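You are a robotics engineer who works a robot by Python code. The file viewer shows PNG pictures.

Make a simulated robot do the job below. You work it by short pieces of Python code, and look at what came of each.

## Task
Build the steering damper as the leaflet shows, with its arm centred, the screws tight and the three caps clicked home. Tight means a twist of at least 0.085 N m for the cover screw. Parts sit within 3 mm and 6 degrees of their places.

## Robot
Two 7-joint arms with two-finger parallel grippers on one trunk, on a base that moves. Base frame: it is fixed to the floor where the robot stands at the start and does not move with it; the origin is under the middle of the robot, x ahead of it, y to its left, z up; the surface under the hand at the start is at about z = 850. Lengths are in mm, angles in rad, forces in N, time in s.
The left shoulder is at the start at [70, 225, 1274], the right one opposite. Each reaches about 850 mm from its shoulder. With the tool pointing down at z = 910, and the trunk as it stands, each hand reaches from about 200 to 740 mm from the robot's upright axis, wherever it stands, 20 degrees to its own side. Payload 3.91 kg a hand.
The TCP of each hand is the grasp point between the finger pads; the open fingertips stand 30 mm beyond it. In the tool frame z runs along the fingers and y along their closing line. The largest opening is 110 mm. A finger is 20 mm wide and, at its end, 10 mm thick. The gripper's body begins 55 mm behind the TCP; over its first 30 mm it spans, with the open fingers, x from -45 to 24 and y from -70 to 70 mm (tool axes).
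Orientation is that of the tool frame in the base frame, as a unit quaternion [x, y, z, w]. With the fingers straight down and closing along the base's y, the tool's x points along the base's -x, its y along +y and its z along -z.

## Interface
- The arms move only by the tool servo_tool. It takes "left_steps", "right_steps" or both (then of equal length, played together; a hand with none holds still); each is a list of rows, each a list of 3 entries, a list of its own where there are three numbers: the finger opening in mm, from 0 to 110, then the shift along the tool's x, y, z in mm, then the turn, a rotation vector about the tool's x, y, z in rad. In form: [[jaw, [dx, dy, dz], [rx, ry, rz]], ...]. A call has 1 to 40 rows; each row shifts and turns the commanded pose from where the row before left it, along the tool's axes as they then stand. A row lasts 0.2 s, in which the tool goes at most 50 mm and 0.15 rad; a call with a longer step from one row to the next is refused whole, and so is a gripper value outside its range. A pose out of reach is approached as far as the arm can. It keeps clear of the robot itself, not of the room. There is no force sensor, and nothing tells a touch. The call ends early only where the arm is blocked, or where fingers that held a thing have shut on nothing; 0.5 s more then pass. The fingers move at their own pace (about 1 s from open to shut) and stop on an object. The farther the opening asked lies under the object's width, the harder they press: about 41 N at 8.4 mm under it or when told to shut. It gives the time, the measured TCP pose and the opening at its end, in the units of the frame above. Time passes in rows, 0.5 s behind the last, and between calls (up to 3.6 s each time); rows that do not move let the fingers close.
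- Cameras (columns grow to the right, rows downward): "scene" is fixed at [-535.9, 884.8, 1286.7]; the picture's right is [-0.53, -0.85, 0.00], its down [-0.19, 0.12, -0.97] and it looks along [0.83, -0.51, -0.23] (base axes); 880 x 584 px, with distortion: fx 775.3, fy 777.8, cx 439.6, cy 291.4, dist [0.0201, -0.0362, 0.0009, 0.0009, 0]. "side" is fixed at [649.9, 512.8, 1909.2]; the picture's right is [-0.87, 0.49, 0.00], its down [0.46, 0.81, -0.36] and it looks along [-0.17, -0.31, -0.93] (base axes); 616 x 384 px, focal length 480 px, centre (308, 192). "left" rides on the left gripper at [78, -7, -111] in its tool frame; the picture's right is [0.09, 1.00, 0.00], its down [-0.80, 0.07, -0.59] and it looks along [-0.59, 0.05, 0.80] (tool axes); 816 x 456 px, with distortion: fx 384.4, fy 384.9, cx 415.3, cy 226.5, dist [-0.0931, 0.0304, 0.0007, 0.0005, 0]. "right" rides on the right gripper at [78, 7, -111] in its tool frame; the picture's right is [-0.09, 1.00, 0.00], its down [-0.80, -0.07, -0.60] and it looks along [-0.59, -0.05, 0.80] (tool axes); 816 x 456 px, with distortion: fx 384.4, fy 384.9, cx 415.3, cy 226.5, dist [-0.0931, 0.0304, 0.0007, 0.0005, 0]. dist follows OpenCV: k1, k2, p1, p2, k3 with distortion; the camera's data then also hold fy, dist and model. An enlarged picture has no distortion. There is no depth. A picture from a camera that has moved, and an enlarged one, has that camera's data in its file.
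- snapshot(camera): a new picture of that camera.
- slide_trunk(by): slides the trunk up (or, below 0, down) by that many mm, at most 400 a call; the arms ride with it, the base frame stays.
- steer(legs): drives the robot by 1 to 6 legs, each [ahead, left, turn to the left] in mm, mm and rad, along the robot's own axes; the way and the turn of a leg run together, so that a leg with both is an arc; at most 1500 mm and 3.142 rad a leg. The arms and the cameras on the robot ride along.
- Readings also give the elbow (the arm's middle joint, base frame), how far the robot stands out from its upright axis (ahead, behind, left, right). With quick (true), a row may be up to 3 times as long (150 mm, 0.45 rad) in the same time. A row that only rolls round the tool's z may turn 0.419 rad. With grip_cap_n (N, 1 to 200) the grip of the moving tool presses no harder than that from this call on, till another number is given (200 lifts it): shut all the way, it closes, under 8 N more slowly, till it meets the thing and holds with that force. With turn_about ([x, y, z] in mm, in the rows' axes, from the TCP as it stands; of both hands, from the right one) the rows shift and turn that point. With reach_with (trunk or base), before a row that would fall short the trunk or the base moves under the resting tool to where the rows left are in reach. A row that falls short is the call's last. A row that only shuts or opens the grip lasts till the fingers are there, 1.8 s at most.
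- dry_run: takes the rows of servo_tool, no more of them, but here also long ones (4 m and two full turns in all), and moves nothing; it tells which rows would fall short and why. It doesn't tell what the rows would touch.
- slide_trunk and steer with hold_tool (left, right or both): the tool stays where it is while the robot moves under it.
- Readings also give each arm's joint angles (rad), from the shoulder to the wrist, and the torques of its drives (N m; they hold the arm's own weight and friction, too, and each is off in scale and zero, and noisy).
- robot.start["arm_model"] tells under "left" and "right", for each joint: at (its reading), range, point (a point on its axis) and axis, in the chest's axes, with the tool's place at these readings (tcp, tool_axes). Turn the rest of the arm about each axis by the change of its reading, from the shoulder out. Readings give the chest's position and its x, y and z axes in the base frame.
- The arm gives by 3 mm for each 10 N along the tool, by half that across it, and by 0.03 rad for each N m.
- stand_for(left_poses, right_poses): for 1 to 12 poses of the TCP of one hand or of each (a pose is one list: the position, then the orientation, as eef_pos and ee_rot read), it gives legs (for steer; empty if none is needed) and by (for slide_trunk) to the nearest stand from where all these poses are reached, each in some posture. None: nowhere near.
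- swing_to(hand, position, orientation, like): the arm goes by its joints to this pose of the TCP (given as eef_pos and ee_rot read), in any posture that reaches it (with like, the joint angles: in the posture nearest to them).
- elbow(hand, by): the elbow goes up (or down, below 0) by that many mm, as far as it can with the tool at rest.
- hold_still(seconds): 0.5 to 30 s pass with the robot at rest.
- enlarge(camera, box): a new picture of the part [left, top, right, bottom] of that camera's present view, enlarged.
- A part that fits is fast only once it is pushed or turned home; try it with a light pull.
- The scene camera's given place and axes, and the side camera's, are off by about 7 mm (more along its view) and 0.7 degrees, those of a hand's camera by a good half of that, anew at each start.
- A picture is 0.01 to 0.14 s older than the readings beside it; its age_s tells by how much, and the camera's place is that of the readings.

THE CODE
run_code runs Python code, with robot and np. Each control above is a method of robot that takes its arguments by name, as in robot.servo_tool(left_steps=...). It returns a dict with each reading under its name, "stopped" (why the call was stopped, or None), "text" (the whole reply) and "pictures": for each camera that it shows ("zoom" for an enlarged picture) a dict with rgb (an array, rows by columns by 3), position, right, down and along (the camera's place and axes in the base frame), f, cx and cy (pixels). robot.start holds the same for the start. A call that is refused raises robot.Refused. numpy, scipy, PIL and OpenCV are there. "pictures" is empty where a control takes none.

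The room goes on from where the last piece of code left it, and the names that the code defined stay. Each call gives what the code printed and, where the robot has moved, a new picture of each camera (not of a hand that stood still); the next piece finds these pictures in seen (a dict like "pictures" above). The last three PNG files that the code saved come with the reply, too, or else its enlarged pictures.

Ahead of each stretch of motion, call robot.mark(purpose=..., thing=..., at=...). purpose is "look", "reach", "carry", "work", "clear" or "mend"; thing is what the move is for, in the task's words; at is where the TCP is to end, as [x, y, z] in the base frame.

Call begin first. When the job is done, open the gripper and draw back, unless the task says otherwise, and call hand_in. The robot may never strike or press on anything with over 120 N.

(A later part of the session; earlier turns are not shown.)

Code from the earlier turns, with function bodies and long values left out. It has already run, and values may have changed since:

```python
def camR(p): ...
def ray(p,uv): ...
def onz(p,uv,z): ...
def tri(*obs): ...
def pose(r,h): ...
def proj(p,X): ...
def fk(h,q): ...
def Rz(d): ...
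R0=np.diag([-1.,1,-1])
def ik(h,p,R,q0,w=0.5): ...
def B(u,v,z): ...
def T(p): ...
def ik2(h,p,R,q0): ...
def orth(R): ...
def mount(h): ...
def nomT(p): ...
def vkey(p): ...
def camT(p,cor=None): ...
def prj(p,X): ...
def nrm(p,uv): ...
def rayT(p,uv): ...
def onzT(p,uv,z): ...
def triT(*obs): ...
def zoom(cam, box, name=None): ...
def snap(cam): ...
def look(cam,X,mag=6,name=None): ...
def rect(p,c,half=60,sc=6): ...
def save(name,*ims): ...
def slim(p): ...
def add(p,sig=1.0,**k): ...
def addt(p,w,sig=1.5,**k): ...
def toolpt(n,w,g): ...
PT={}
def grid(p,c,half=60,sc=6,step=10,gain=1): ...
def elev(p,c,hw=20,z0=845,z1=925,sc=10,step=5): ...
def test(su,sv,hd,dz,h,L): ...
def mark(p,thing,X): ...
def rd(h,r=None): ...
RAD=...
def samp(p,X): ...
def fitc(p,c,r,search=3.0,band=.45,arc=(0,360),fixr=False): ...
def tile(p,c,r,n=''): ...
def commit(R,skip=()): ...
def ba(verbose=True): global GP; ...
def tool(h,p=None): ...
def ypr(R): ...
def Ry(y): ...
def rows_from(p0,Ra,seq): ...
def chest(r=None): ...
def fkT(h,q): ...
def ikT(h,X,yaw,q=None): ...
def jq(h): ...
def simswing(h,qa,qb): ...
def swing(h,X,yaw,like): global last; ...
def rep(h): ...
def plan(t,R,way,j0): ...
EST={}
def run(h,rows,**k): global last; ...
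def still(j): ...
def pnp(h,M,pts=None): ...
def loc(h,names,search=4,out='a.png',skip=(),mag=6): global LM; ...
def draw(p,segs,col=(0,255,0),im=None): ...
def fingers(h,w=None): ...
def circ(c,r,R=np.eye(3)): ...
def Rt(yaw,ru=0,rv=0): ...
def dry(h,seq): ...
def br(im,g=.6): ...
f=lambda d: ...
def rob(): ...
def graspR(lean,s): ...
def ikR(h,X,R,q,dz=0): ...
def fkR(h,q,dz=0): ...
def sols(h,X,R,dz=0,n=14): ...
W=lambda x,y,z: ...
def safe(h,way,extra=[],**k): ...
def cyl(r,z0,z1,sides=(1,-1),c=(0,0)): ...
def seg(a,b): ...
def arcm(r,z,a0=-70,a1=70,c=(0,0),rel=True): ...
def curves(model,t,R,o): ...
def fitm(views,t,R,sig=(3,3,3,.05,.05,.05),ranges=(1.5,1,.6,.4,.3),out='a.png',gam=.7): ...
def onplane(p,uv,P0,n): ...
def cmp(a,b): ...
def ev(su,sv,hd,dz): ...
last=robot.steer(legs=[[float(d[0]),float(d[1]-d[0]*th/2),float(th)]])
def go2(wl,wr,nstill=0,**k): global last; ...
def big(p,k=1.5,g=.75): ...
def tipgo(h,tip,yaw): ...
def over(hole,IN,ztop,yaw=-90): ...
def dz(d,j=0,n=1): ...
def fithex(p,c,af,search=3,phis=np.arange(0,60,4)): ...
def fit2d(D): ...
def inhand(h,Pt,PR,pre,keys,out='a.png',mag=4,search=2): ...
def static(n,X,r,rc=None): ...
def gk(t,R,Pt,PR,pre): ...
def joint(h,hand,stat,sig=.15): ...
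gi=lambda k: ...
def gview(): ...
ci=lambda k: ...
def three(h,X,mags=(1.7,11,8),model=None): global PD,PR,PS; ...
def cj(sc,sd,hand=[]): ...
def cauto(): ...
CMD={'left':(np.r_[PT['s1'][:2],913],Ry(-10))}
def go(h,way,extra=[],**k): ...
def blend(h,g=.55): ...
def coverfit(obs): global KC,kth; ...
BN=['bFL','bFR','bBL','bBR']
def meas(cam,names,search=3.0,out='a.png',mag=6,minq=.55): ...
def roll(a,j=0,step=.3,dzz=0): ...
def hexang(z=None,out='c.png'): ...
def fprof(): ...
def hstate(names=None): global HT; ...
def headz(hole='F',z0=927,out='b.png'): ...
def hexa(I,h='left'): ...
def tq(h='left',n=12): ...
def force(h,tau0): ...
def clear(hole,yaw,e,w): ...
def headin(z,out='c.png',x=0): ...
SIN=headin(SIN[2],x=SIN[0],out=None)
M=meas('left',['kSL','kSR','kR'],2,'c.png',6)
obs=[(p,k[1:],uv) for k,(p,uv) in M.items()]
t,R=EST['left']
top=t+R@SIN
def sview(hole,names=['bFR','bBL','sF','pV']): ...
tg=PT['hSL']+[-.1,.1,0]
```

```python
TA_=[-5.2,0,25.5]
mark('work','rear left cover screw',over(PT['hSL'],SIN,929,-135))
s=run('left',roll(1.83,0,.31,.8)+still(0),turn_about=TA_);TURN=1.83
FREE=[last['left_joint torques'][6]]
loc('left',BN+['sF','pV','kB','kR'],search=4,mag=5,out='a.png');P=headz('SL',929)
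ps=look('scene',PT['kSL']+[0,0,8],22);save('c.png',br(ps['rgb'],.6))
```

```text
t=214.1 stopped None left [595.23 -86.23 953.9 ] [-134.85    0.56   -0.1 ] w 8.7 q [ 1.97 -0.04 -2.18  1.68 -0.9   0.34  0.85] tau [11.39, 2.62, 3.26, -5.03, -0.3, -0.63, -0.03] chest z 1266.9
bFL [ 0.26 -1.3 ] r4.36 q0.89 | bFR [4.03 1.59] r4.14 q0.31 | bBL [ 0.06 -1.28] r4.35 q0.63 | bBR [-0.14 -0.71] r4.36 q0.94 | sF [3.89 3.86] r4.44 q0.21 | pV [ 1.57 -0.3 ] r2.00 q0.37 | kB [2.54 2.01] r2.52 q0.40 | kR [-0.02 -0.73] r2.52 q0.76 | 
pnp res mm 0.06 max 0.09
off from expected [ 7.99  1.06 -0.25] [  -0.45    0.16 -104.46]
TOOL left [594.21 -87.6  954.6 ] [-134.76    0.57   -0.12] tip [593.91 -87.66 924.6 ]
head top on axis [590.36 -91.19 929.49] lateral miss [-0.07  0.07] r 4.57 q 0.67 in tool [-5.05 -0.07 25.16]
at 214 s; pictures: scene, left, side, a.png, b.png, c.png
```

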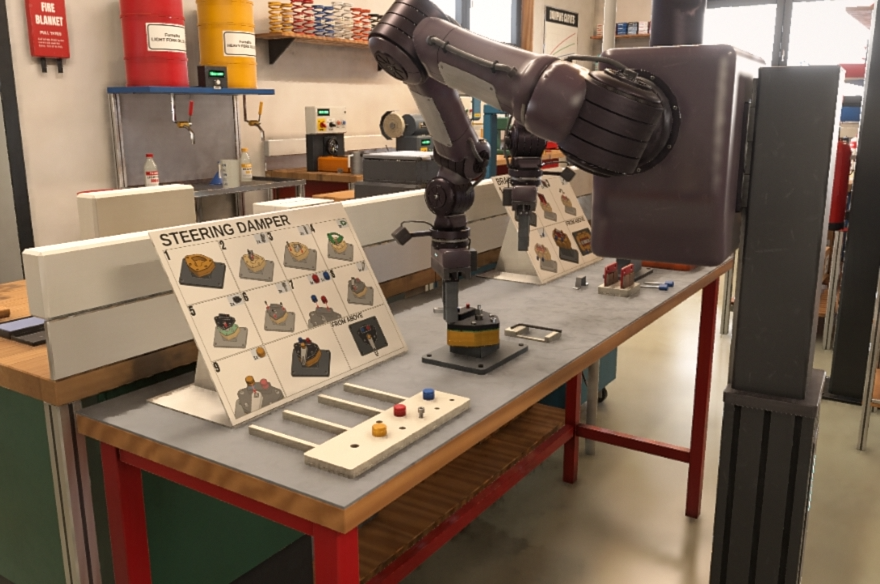

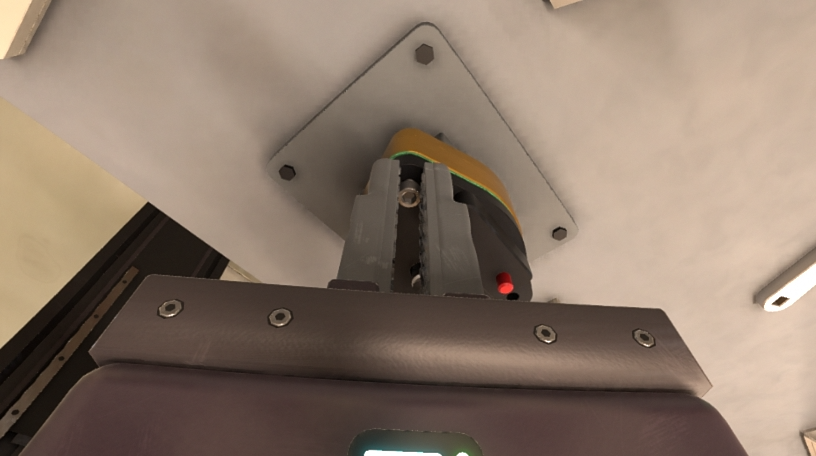

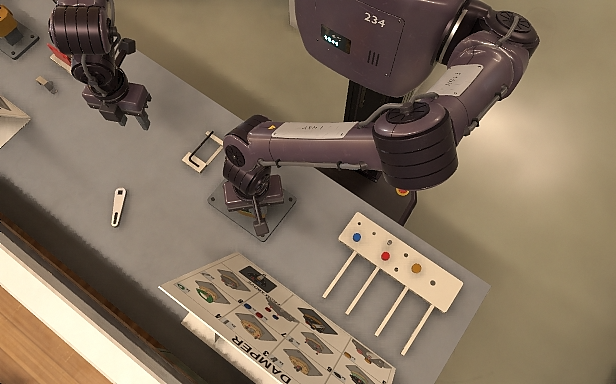

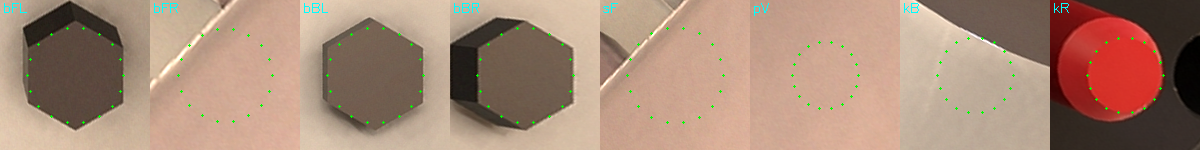

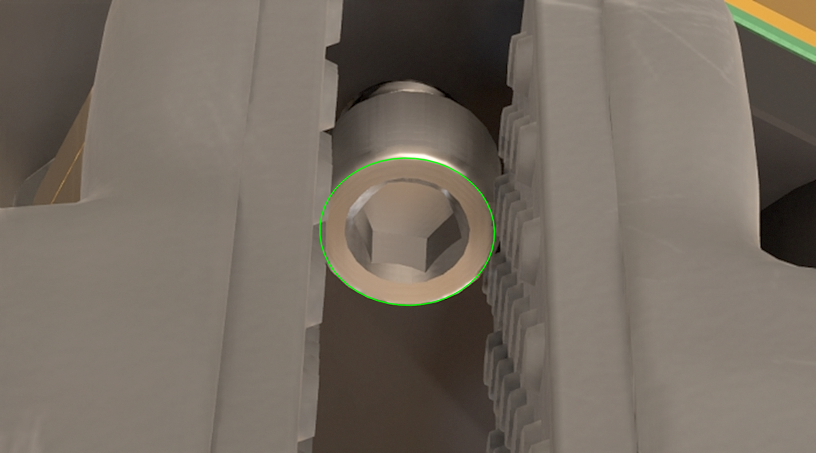

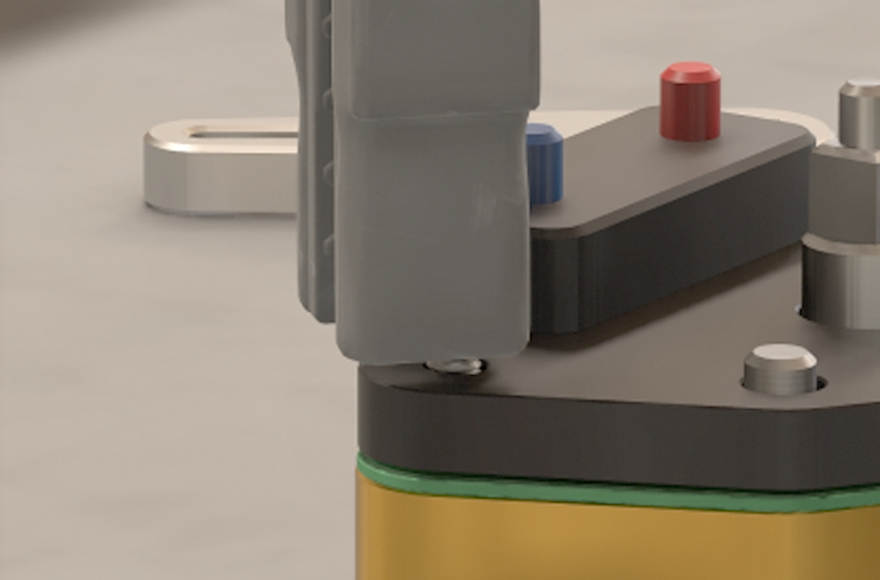

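```python
def ratchet(a,e,shift=(0,0,0),dzz=.29,jo=14):
    n=int(np.ceil(a/.37))
    back=[[float(jo),[0,0,0],[0,0,-a/n]] for i in range(n)]
    sh=np.array(shift,float)
    for i in range(n):
        v=Rz(np.degrees(a/n*i))@sh/n;back[i][1]=[float(x) for x in v]
    s=run('left',still(jo)+back+still(0)+roll(a,0,.37,dzz),turn_about=[e,0,25.5]);assert not s
    return last['left_joint torques'][6]
for k in range(2):
    FREE.append(ratchet(1.83,-5.7,(.5,0,0) if k==0 else (0,0,0),0 if k==0 else .29));TURN+=1.83
    loc('left',['bFL','bBL','bBR','kR'],search=4,mag=5,out='a.png');P=headz('SL',929)
ps=look('scene',PT['kSL']+[0,0,8],22);save('c.png',br(ps['rgb'],.6))
```

```text
Traceback (most recent call last):
  File "code117", line 10, in <module>
    FREE.append(ratchet(1.83,-5.7,(.5,0,0) if k==0 else (0,0,0),0 if k==0 else .29));TURN+=1.83
                ~~~~~~~^^^^^^^^^^^^^^^^^^^^^^^^^^^^^^^^^^^^^^^^^^^^^^^^^^^^^^^^^^^^
  File "code117", line 7, in ratchet
    s=run('left',still(jo)+back+still(0)+roll(a,0,.37,dzz),turn_about=[e,0,25.5]);assert not s
  File "code23", line 24, in run
    last=robot.servo_tool(**{h+'_steps':rows[i:i+40]},**k)
Refused: row 2 steps farther than a row can; nothing moved
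at 214 s; pictures: scene, side
```

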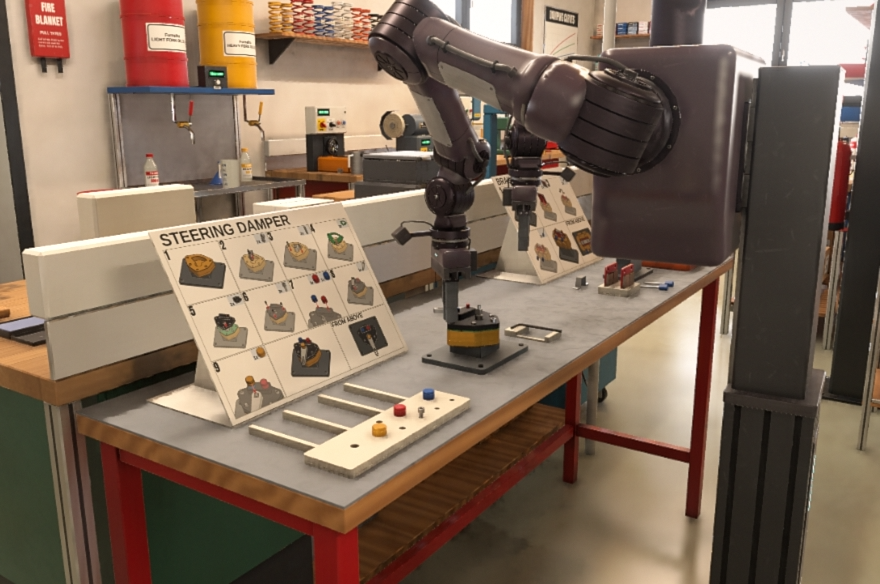

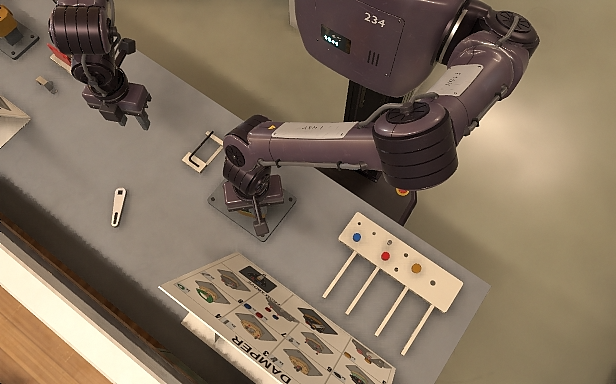

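```python
def ratchet(a,e,shift=None,dzz=.29,jo=14,step=.31):
    sh=[] if shift is None else [[float(jo),[float(x) for x in shift],[0,0,0]]]
    s=run('left',still(jo)+sh+roll(-a,jo,step)+still(0)+roll(a,0,step,dzz),turn_about=[e,0,25.5]);assert not s
    return last['left_joint torques'][6]
for k in range(2):
    FREE.append(ratchet(1.83,-5.7,(.5,0,0) if k==0 else None,0 if k==0 else .29));TURN+=1.83
    loc('left',['bFL','bBL','bBR','kR'],search=4,mag=5,out='a.png');P=headz('SL',929)
ps=look('scene',PT['kSL']+[0,0,8],22);save('c.png',br(ps['rgb'],.6))
```

```text
t=218.6 stopped None left [595.43 -86.98 951.9 ] [-134.94    0.11   -0.02] w 8.6 q [ 1.97 -0.04 -2.18  1.68 -0.91  0.33  0.85] tau [11.75, 2.56, 4.02, -2.85, -0.64, 0.08, -0.01] chest z 1268.4
bFL [ 0.15 -0.5 ] r4.36 q0.89 | bBL [-0.01 -0.28] r4.36 q0.76 | bBR [0.04 0.42] r4.36 q0.94 | kR [0.09 0.21] r2.51 q0.70 | 
pnp res mm 0.066 max 0.11
off from expected [ 0.58  0.71 -1.72] [ 0.05 -0.34 -0.27]
TOOL left [594.79 -86.89 952.88] [-135.03    0.22   -0.06] tip [594.67 -86.93 922.88]
head top on axis [590.31 -91.15 929.25] lateral miss [-0.12  0.11] r 4.58 q 0.63 in tool [-6.09 -0.11 23.66]
t=223.1 stopped None left [595.29 -87.03 951.8 ] [-134.94    0.19   -0.27] w 8.6 q [ 1.97 -0.04 -2.18  1.69 -0.9   0.33  0.85] tau [12.12, 2.46, 4.43, -3.67, -0.29, -0.01, -0.03] chest z 1267.9
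bFL [-0.45 -0.38] r4.36 q0.87 | bBL [-0.63 -0.27] r4.36 q0.78 | bBR [-0.7   0.14] r4.37 q0.94 | kR [-0.76  0.11] r2.54 q0.66 | 
pnp res mm 0.06 max 0.1
off from expected [-0.16 -0.06 -0.15] [-0.18  0.01 -0.04]
TOOL left [594.63 -86.96 952.73] [-135.07    0.24   -0.25] tip [594.5  -87.09 922.73]
head top on axis [590.26 -91.1  928.95] lateral miss [-0.17  0.15] r 4.59 q 0.63 in tool [-5.88 -0.15 23.82]
at 223 s; pictures: scene, side, a.png, b.png, c.png
```

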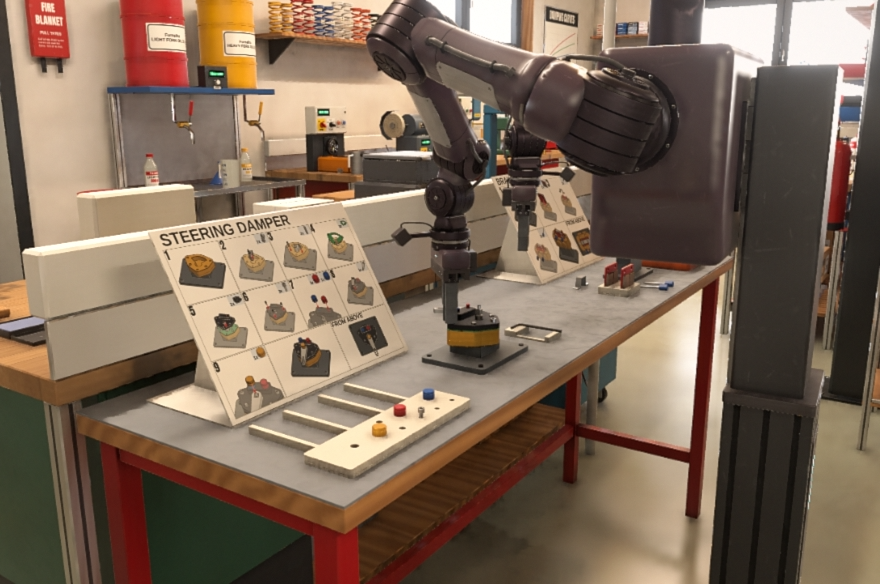

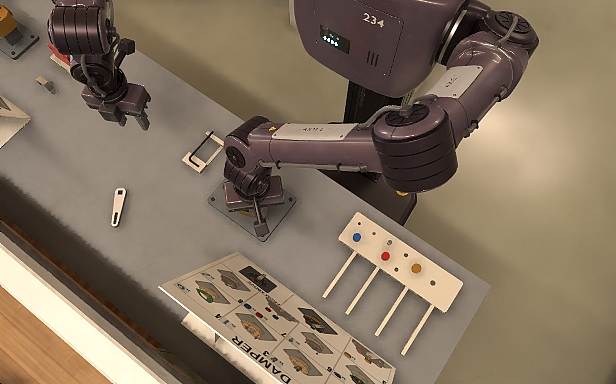

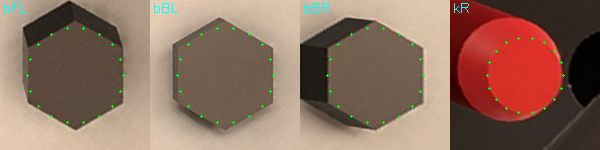

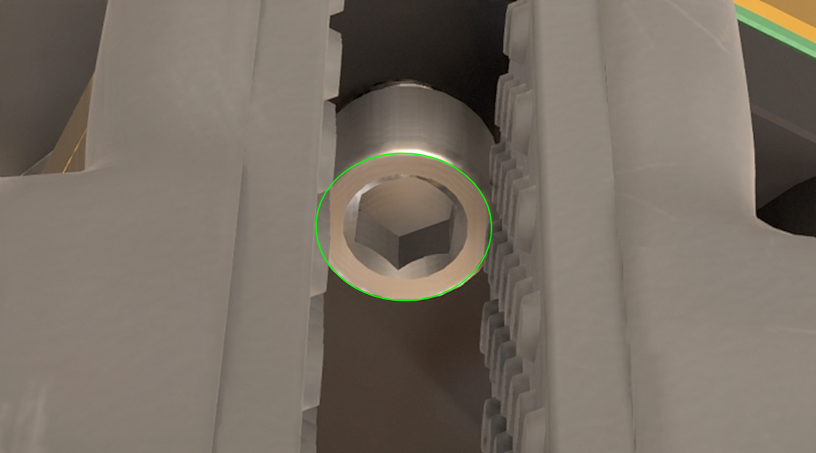

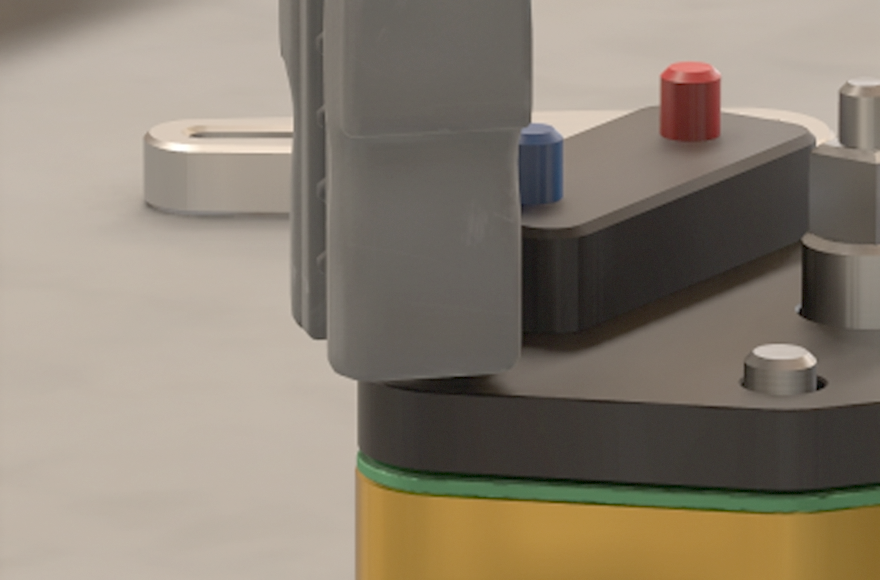

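```python
import io,contextlib
def quiet(f,*a,**k):
    with contextlib.redirect_stdout(io.StringIO()): return f(*a,**k)
LN=['bFL','bBL','bBR','kR']
def state(hole,z0):
    quiet(loc,'left',LN,search=4,mag=5,out='a.png');P=quiet(headz,hole,z0);t,R=EST['left'];I=R.T@(P-t);a,im=quiet(hexa,I)
    print('turn %.1f top %.2f TCP z %.2f in tool'%(TURN,P[2],t[2]),I,'yaw %.1f hex %.0f (world %.0f) w %.1f tau7 %.2f'%(ypr(R)[0],a,(a-ypr(R)[0])%60,last['left_gripper_width'],last['left_joint torques'][6]));return P,I,a
for k in range(9):
    want=max(951.0,P[2]-.29+24.3);d=float(np.clip(.6*(EST['left'][0][2]-want),-.3,.4))
    FREE.append(quiet(ratchet,1.83,-5.7,None,d));TURN+=1.83
    P,I,a=state('SL',P[2]-.29)
    if abs(I[0]+5.8)>1.3 or last['left_gripper_width']<7.5: break
ps=look('scene',PT['kSL']+[0,0,8],22);save('c.png',br(ps['rgb'],.6));print(np.mean(FREE),np.std(FREE))
```

```text
turn 7.3 top 928.59 TCP z 952.13 in tool [-5.35 -0.14 23.59] yaw -135.1 hex 50 (world 5) w 8.5 tau7 -0.04
turn 9.2 top 928.29 TCP z 952.13 in tool [-5.73 -0.11 23.88] yaw -135.2 hex 35 (world 50) w 9.0 tau7 0.03
turn 11.0 top 928.00 TCP z 952.22 in tool [-5.28 -0.12 24.26] yaw -135.2 hex 18 (world 33) w 9.0 tau7 -0.13
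turn 12.8 top 927.71 TCP z 952.53 in tool [-6.25 -0.1  24.83] yaw -135.2 hex 3 (world 18) w 8.1 tau7 0.03
turn 14.6 top 927.47 TCP z 951.53 in tool [-6.25 -0.14 24.1 ] yaw -135.1 hex 47 (world 2) w 8.4 tau7 -0.02
turn 16.5 top 927.18 TCP z 952.99 in tool [-5.48 -0.07 25.85] yaw -135.1 hex 32 (world 47) w 8.4 tau7 -0.09
turn 18.3 top 926.83 TCP z 952.63 in tool [-6.71 -0.12 25.82] yaw -135.0 hex 17 (world 32) w 8.3 tau7 -0.10
turn 20.1 top 926.67 TCP z 953.48 in tool [-6.78 -0.06 26.82] yaw -134.9 hex 0 (world 15) w 7.6 tau7 -0.05
turn 22.0 top 926.35 TCP z 951.49 in tool [-6.79 -0.12 25.17] yaw -135.2 hex 44 (world 59) w 8.3 tau7 -0.11
-0.04583333333333334 0.050076330625245385
at 263 s; pictures: scene, side, a.png, b.png, c.png
```

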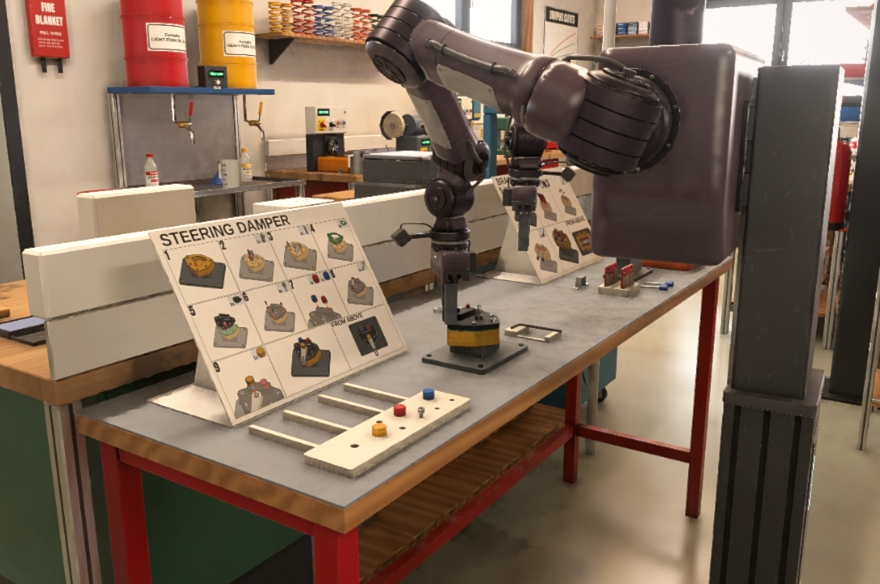

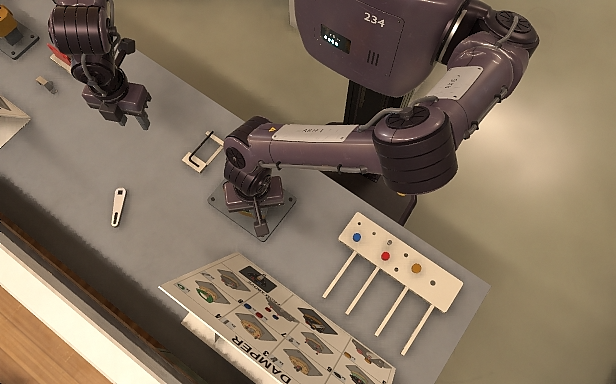

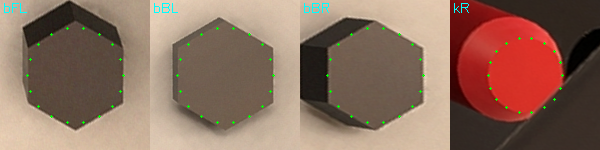

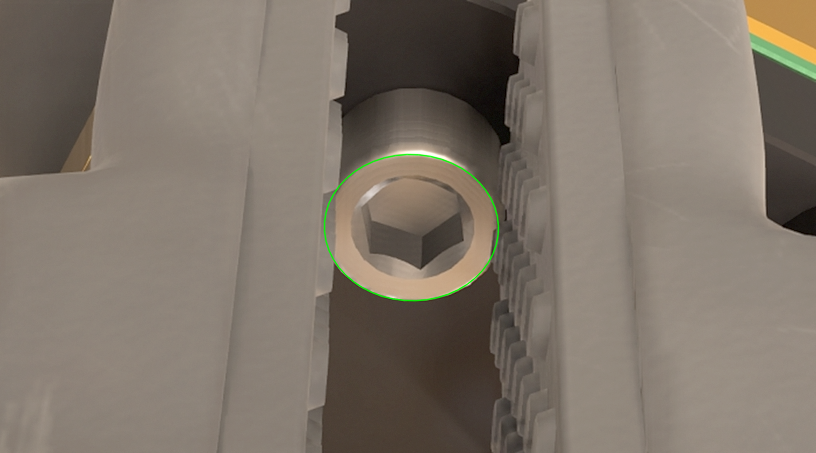

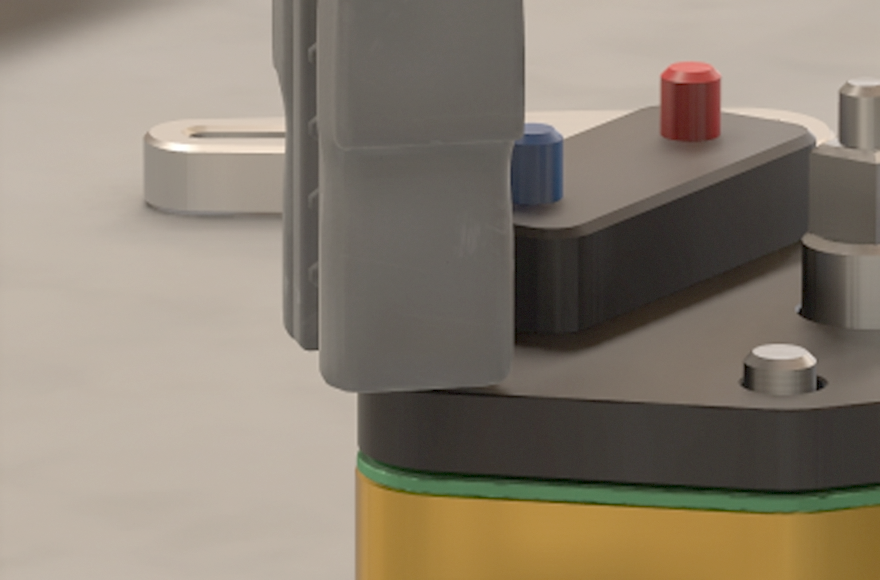

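```python
FREE.append(quiet(ratchet,1.83,-5.7,(-.7,0,0),.2));TURN+=1.83
P,I,a=state('SL',P[2]-.29)
ys=np.arange(-35,-140,-10);print(ys)
for e in(-2,-3):
  for w in(8.8,14): print(e,w,np.array([clear('SL',y,e,w) for y in ys]).round(1))
# unwind to -50, slide the pads 3 mm toward the block, grip, turn to -115
quiet(run,'left',still(14)+roll(-1.48,14,.3)+[[14.,[-3.,0,0],[0,0,0]]]+still(14)+still(0),turn_about=[-5.7,0,25.5])
LN=['bFL','bBL','bFR','bBR','pV','kR']
P,I,a=state('SL',P[2])
```

```text
turn 23.8 top 926.01 TCP z 952.81 in tool [-6.71 -0.11 26.83] yaw -134.8 hex 30 (world 45) w 8.4 tau7 -0.09
[ -35  -45  -55  -65  -75  -85  -95 -105 -115 -125 -135]
-2 8.8 [0.  1.6 3.7 5.4 6.6 7.2 6.2 4.2 2.6 1.2 0.3]
-2 14 [-1.1  1.5  3.7  5.4  6.6  7.2  6.   3.6  1.5 -0.3 -1.6]
-3 8.8 [0.8 2.6 4.7 6.4 7.6 8.2 7.2 5.2 3.5 2.  1. ]
-3 14 [-0.1  2.5  4.7  6.4  7.6  8.2  7.   4.5  2.4  0.6 -0.8]
turn 23.8 top 926.15 TCP z 950.97 in tool [-2.8  -0.05 24.8 ] yaw -50.1 hex 55 (world 45) w 8.4 tau7 -0.01
at 270 s; pictures: scene, left, side, a.png, b.png
```

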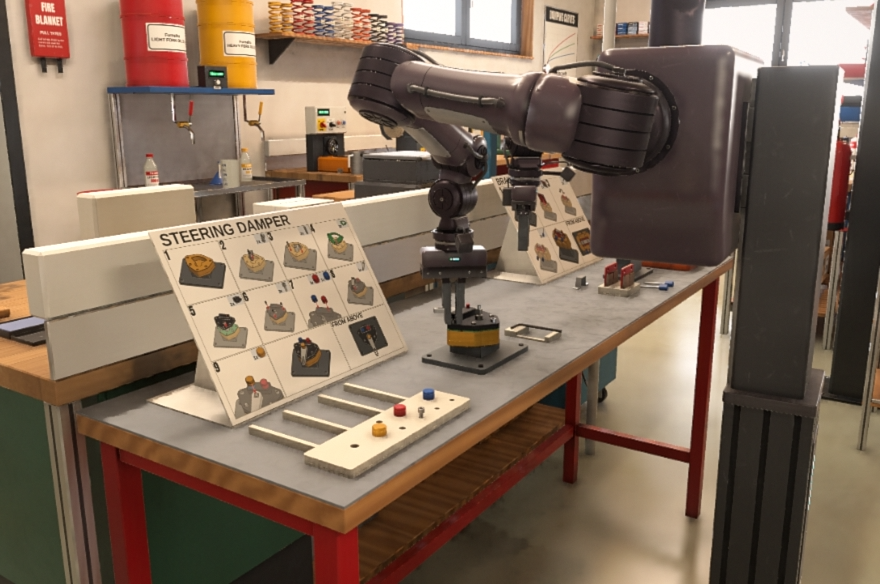

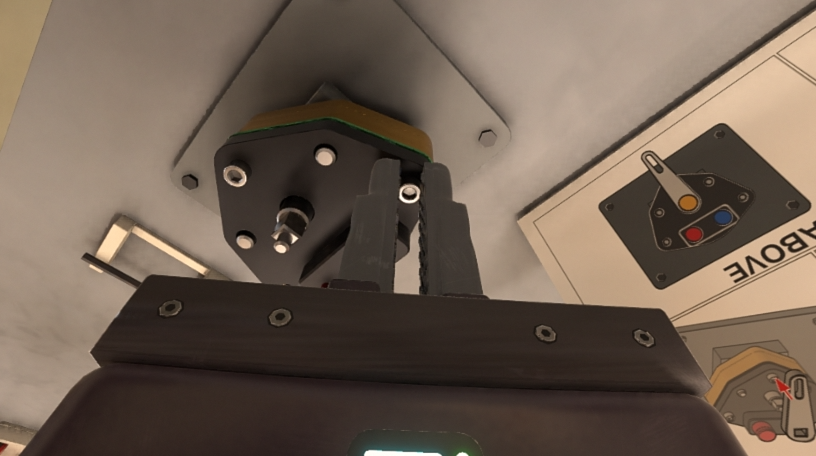

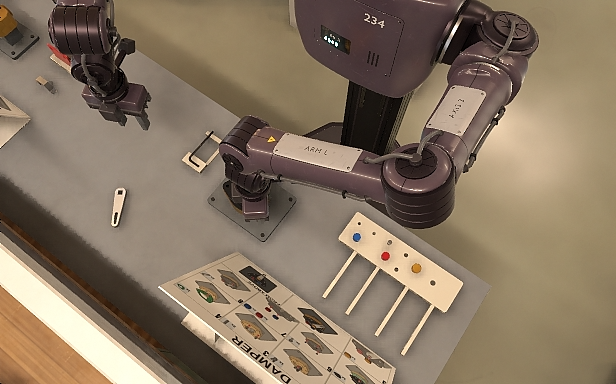

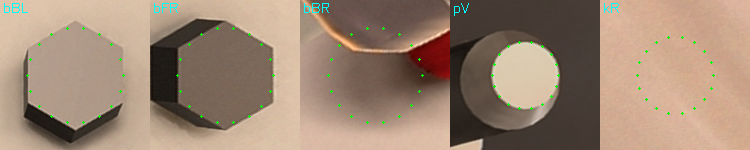

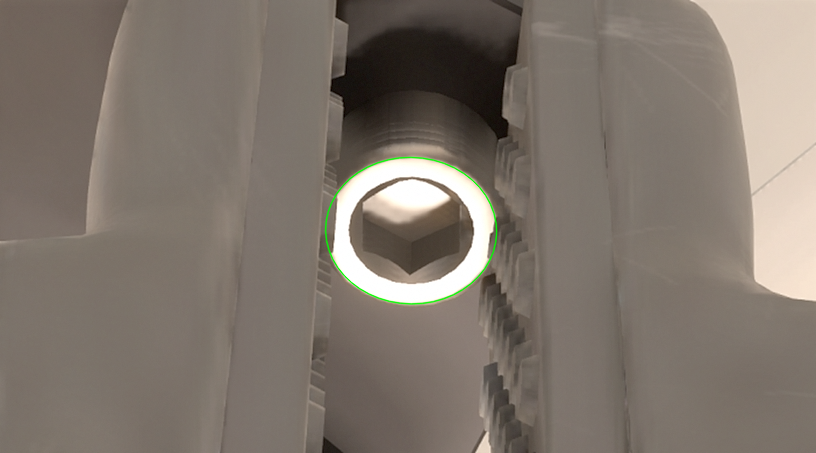

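```python
LN=['bFL','bBL','bFR','bBR','pV','kR']
quiet(run,'left',roll(1.2,0,.3,.05),turn_about=[-2.7,0,25.5]);TURN+=1.2
a_old=a;P,I,a=state('SL',925.9)
for k in range(3):
    slip=(a-a_old+30)%60-30;print('slip',slip)
    if abs(slip)>6: break
    quiet(run,'left',still(14)+roll(-1.3,14,.33)+still(0),turn_about=[-2.7,0,25.5]);a_old,_=quiet(hexa,I)
    quiet(run,'left',roll(1.3,0,.33),turn_about=[-2.7,0,25.5]);TURN+=1.3
    P,I,a=state('SL',925.7)
ps=look('scene',PT['kSL']+[0,0,8],22);save('c.png',br(ps['rgb'],.6))
```

```text
turn 25.0 top 926.00 TCP z 950.75 in tool [-2.85 -0.07 24.76] yaw -119.2 hex 56 (world 55) w 8.4 tau7 -0.12
slip 1.0
turn 26.3 top 925.88 TCP z 951.03 in tool [-3.48 -0.08 25.18] yaw -118.6 hex 32 (world 31) w 8.6 tau7 -0.20
slip 18.0
at 276 s; pictures: scene, left, side, a.png, b.png, c.png
```

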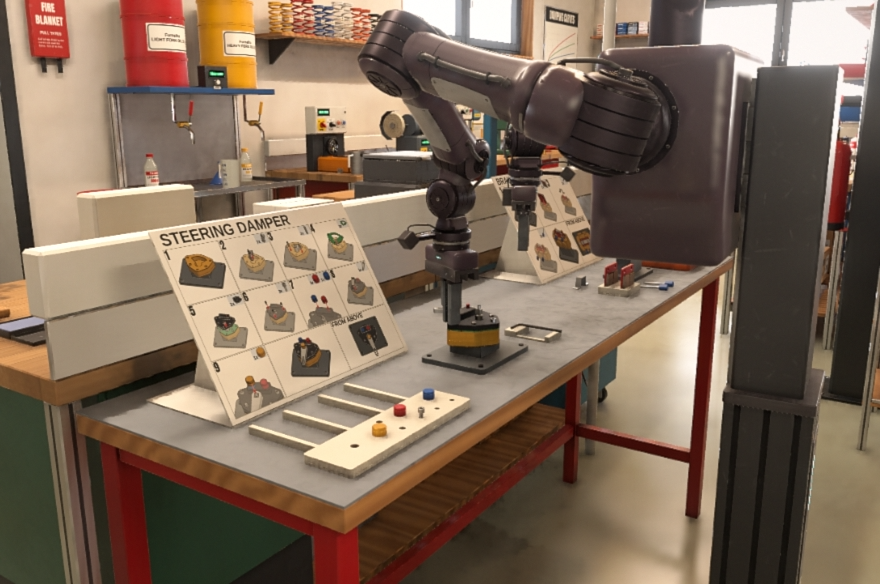

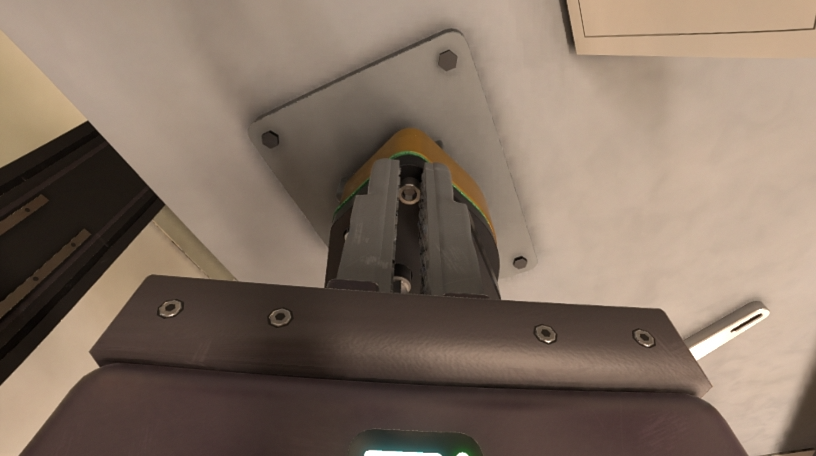

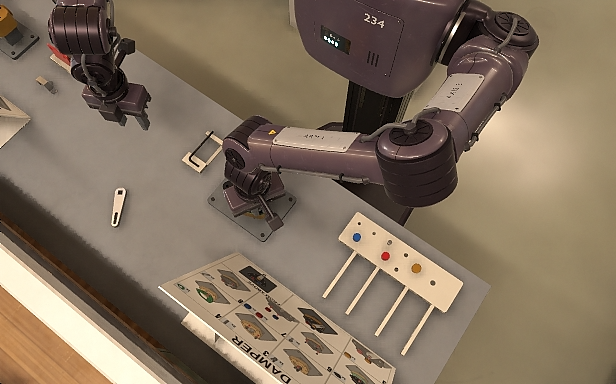

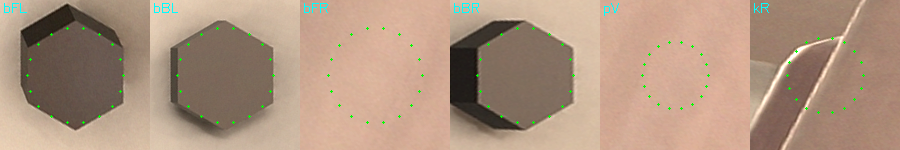

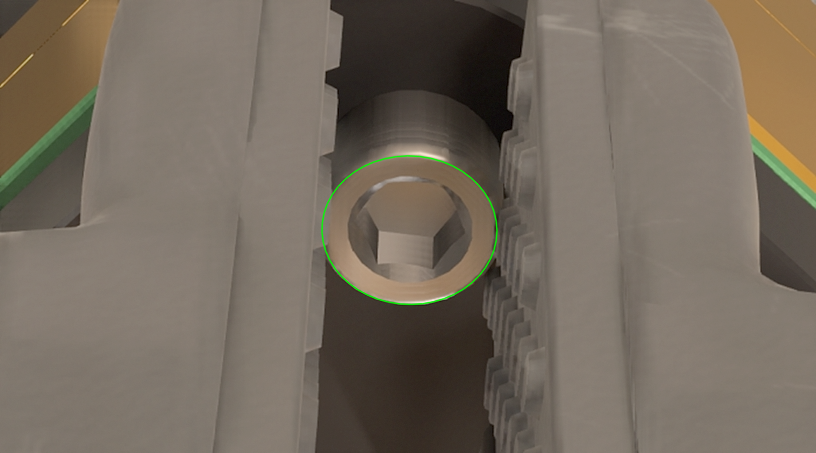

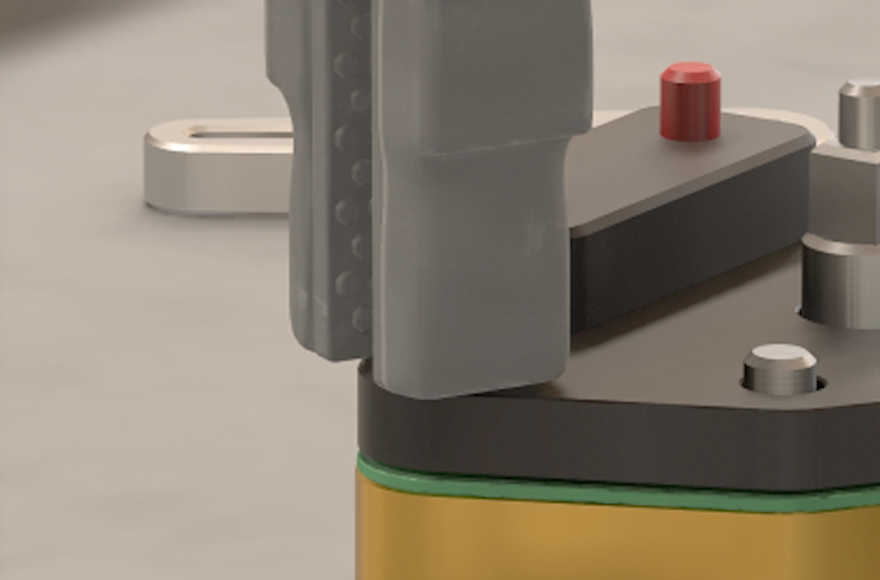

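```python
v=[]
for k in range(6):
    last=robot.hold_still(seconds=.5);v.append(last['left_joint torques'][6]);print(last['left_joint torques'],last['left_joint angles'][6])
print(np.mean(v),np.mean(FREE))
```

```text
[11.56, 1.73, 4.93, -3.45, -0.24, -0.15, 0.1] 1.087
[12.08, 1.95, 4.75, -3.1, -0.38, -0.04, -0.01] 1.087
[12.13, 1.99, 4.55, -2.91, -0.28, -0.1, 0.0] 1.089
[12.12, 1.83, 4.41, -3.72, -0.4, -0.12, 0.01] 1.089
[11.76, 1.87, 4.63, -3.6, -0.46, -0.1, 0.0] 1.089
[11.9, 1.95, 4.63, -3.0, -0.34, -0.15, 0.04] 1.089
0.023333333333333334 -0.04923076923076923
at 279 s; pictures: scene, side
```

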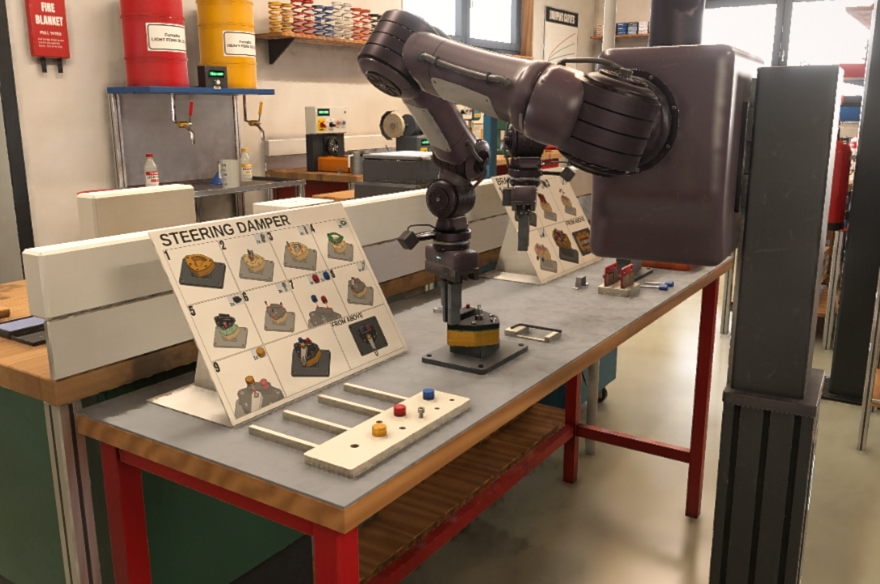

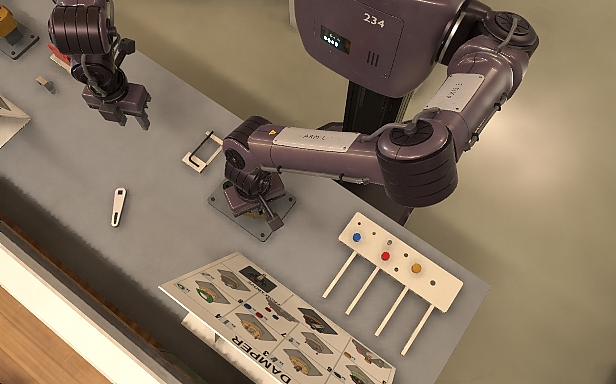

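```python
quiet(run,'left',still(14)+roll(-1.3,14,.33)+still(0),turn_about=[-2.7,0,25.5])
P,I,a=state('SL',925.7);SL_=[-.19,-.20]
for k in range(5):
    quiet(run,'left',roll(.26,0,.26),turn_about=[-2.7,0,25.5]);SL_.append(last['left_joint torques'][6])
    P,I,a=state('SL',925.7)
print(SL_,np.mean(SL_),'free',np.mean(FREE))
```

```text
turn 26.3 top 925.88 TCP z 950.93 in tool [-2.02 -0.08 25.03] yaw -44.6 hex 45 (world 30) w 8.5 tau7 -0.14
turn 26.3 top 925.92 TCP z 950.87 in tool [-2.21 -0.04 24.95] yaw -59.1 hex 25 (world 24) w 8.8 tau7 -0.20
turn 26.3 top 925.91 TCP z 950.90 in tool [-3.   -0.02 24.98] yaw -74.1 hex 16 (world 30) w 8.5 tau7 -0.12
turn 26.3 top 925.60 TCP z 950.70 in tool [-2.89 -0.02 25.12] yaw -89.1 hex 1 (world 30) w 8.2 tau7 -0.15
turn 26.3 top 925.84 TCP z 950.59 in tool [-3.27 -0.11 24.74] yaw -103.8 hex 47 (world 31) w 8.2 tau7 -0.17
turn 26.3 top 925.89 TCP z 950.88 in tool [-3.18 -0.09 24.98] yaw -118.5 hex 33 (world 32) w 8.9 tau7 -0.19
[-0.19, -0.2, -0.2, -0.12, -0.15, -0.17, -0.19] -0.1742857142857143 free -0.04923076923076923
at 284 s; pictures: scene, side, a.png, b.png
```

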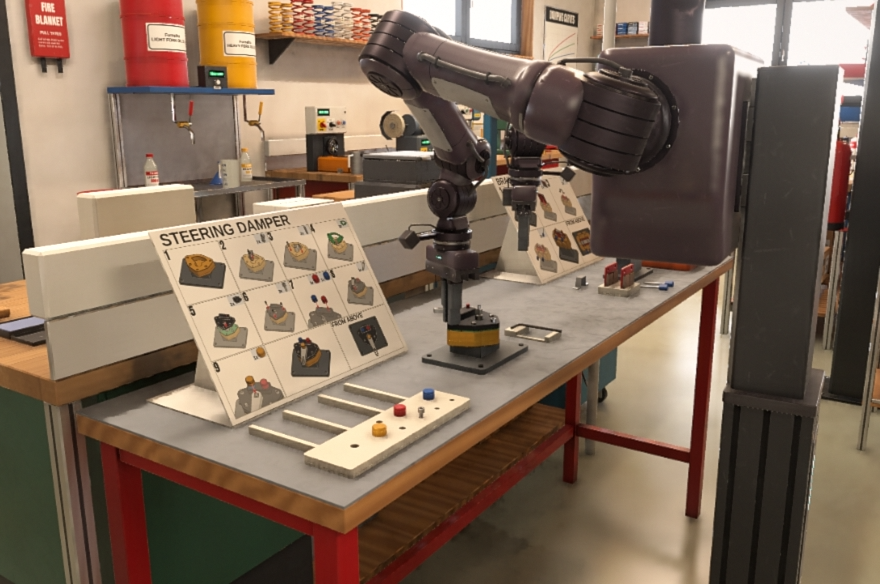

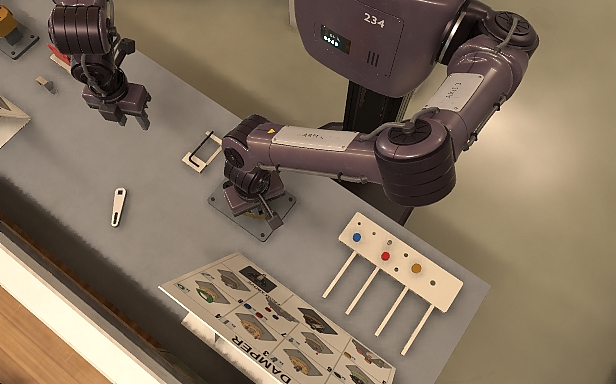

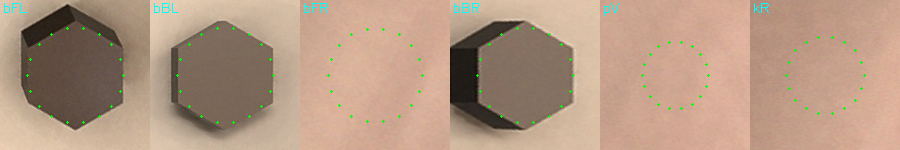

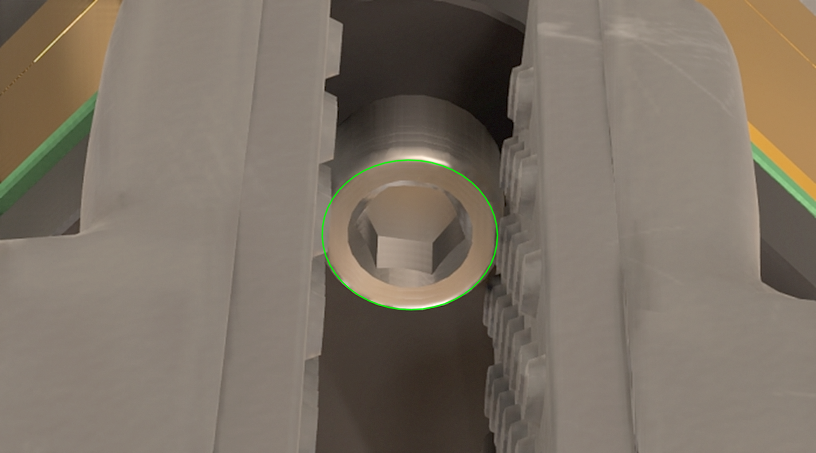

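```python
t,R=EST['left'];CMD['left']=EST['left']
mark('clear','rear left cover screw',t+[0,4,30])
run('left',still(14))
X=over(PT['s3'],np.array([5.6,0,0.]),913,-35)
mark('reach','third cover screw',np.r_[X[:2],902.2])
way=[(t+[0,1,14],R,14,14),(t+[-6,14,34],-112,22,25,15),((530,40,975),-70,22,36,30),((X[0]+3,X[1]-15,938),-40,22,34,25),(X,-35,22,15)]
safe('left',way,still(22)*2)
loc('left',['red','blue','gold','s3'],search=5,mag=5,out='a.png')
t,R=EST['left'];print('s3 in tool',R.T@(PT['s3']-t))
```

```text
t=284.4 stopped None left [592.07 -86.86 950.2 ] [-119.03    0.07    0.22] w 13.6 q [ 1.9  -0.01 -2.11  1.67 -1.01  0.27  1.08] tau [11.62, 1.29, 4.85, -3.67, -0.02, 0.01, -0.07] chest z 1267.6
t=288.4 stopped None left [478.31 175.64 913.6 ] [-35.45   0.27  -0.24] w 21.8 q [ 1.78  1.04 -2.19  2.28 -1.16 -0.19  2.04] tau [7.61, -1.06, 4.51, 2.39, 0.0, -0.06, -0.02] chest z 1269.6
red [-0.07  0.36] r8.12 q0.38 | blue [ 1.72 -4.15] r7.94 q0.34 | gold [ 0.57 -0.65] r8.99 q1.00 | s3 [ 0.58 -0.57] r4.42 q0.81 | 
pnp res mm 0.002 max 0.0
off from expected [ 1.44 -0.31  1.55] [-0.3   0.28 -0.4 ]
TOOL left [476.89 174.82 914.55] [-35.4    0.28  -0.3 ] tip [476.75 174.66 884.55]
s3 in tool [ 6.92 -0.36 37.42]
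at 288 s; pictures: scene, left, side, a.png
```

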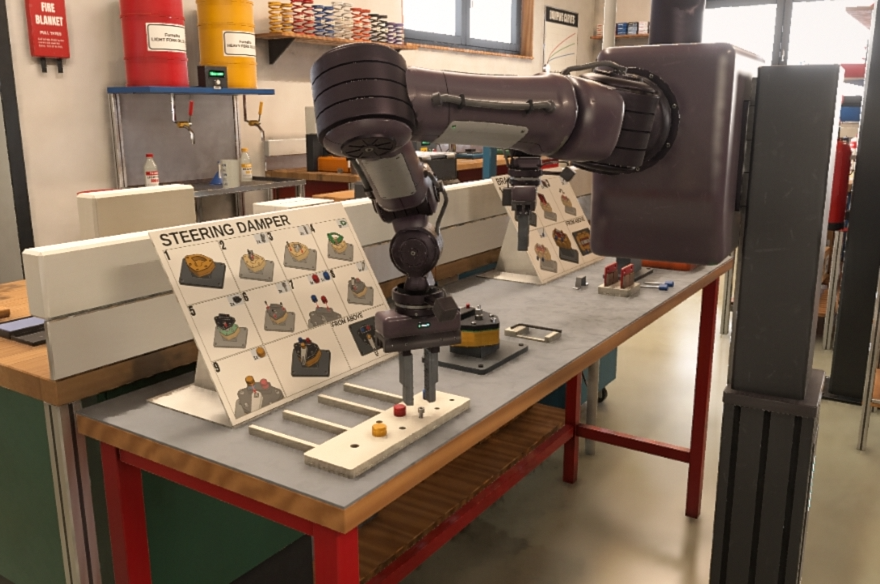

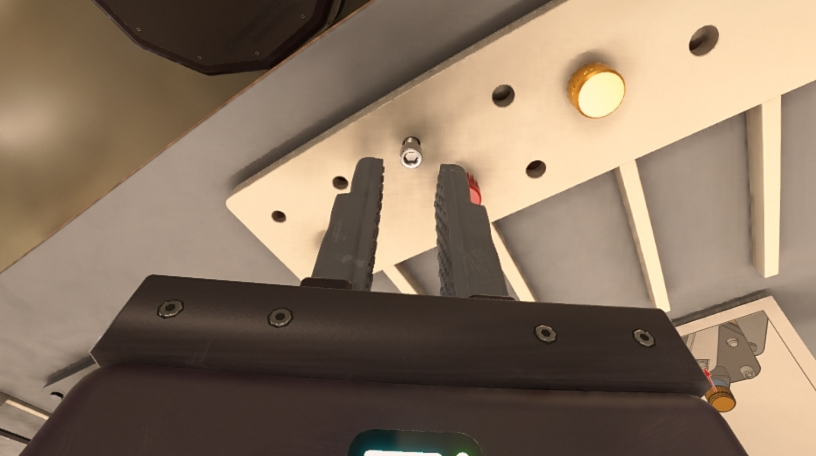

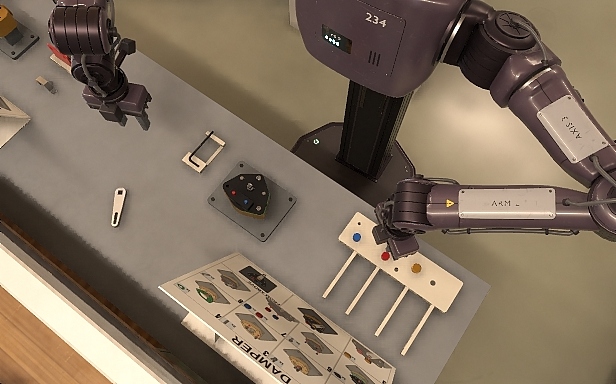

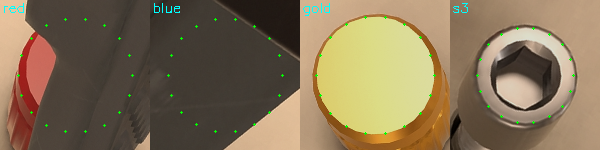

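```python
blend('left',.7)
X=over(PT['s3'],np.array([5.6,0,0.]),902.0,-4)
safe('left',[(X+[0,0,7],-4,18,4),(X,-4,18,3)],still(18)*2)
loc('left',['red','blue','gold','s3'],search=4,mag=5,out='a.png');t,R=EST['left'];I=R.T@(PT['s3']-t);print('s3 in tool',I,'red',R.T@(PT['red']-t))
```

```text
t=290.3 stopped None left [477.39 178.16 899.4 ] [-4.05  0.11  0.03] w 17.6 q [ 1.73  1.05 -2.18  2.25 -1.15 -0.23  2.56] tau [8.12, -0.45, 4.37, 2.53, -0.08, -0.01, -0.1] chest z 1266.9
red [ 0.46 -0.26] r7.98 q0.49 | blue [ 0.24 -0.18] r7.97 q0.80 | gold [ 0.45 -0.47] r8.96 q0.80 | s3 [0.31 0.02] r4.38 q0.68 | 
pnp res mm 0.04 max 0.08
off from expected [-0.36 -0.4  -2.33] [ 0.15  0.21 -0.01]
TOOL left [476.09 177.55 899.67] [-4.01  0.21  0.15] tip [475.98 177.63 869.67]
s3 in tool [ 5.18  0.37 22.55] red [-24.87  11.72  23.51]
at 290 s; pictures: scene, left, side, a.png
```

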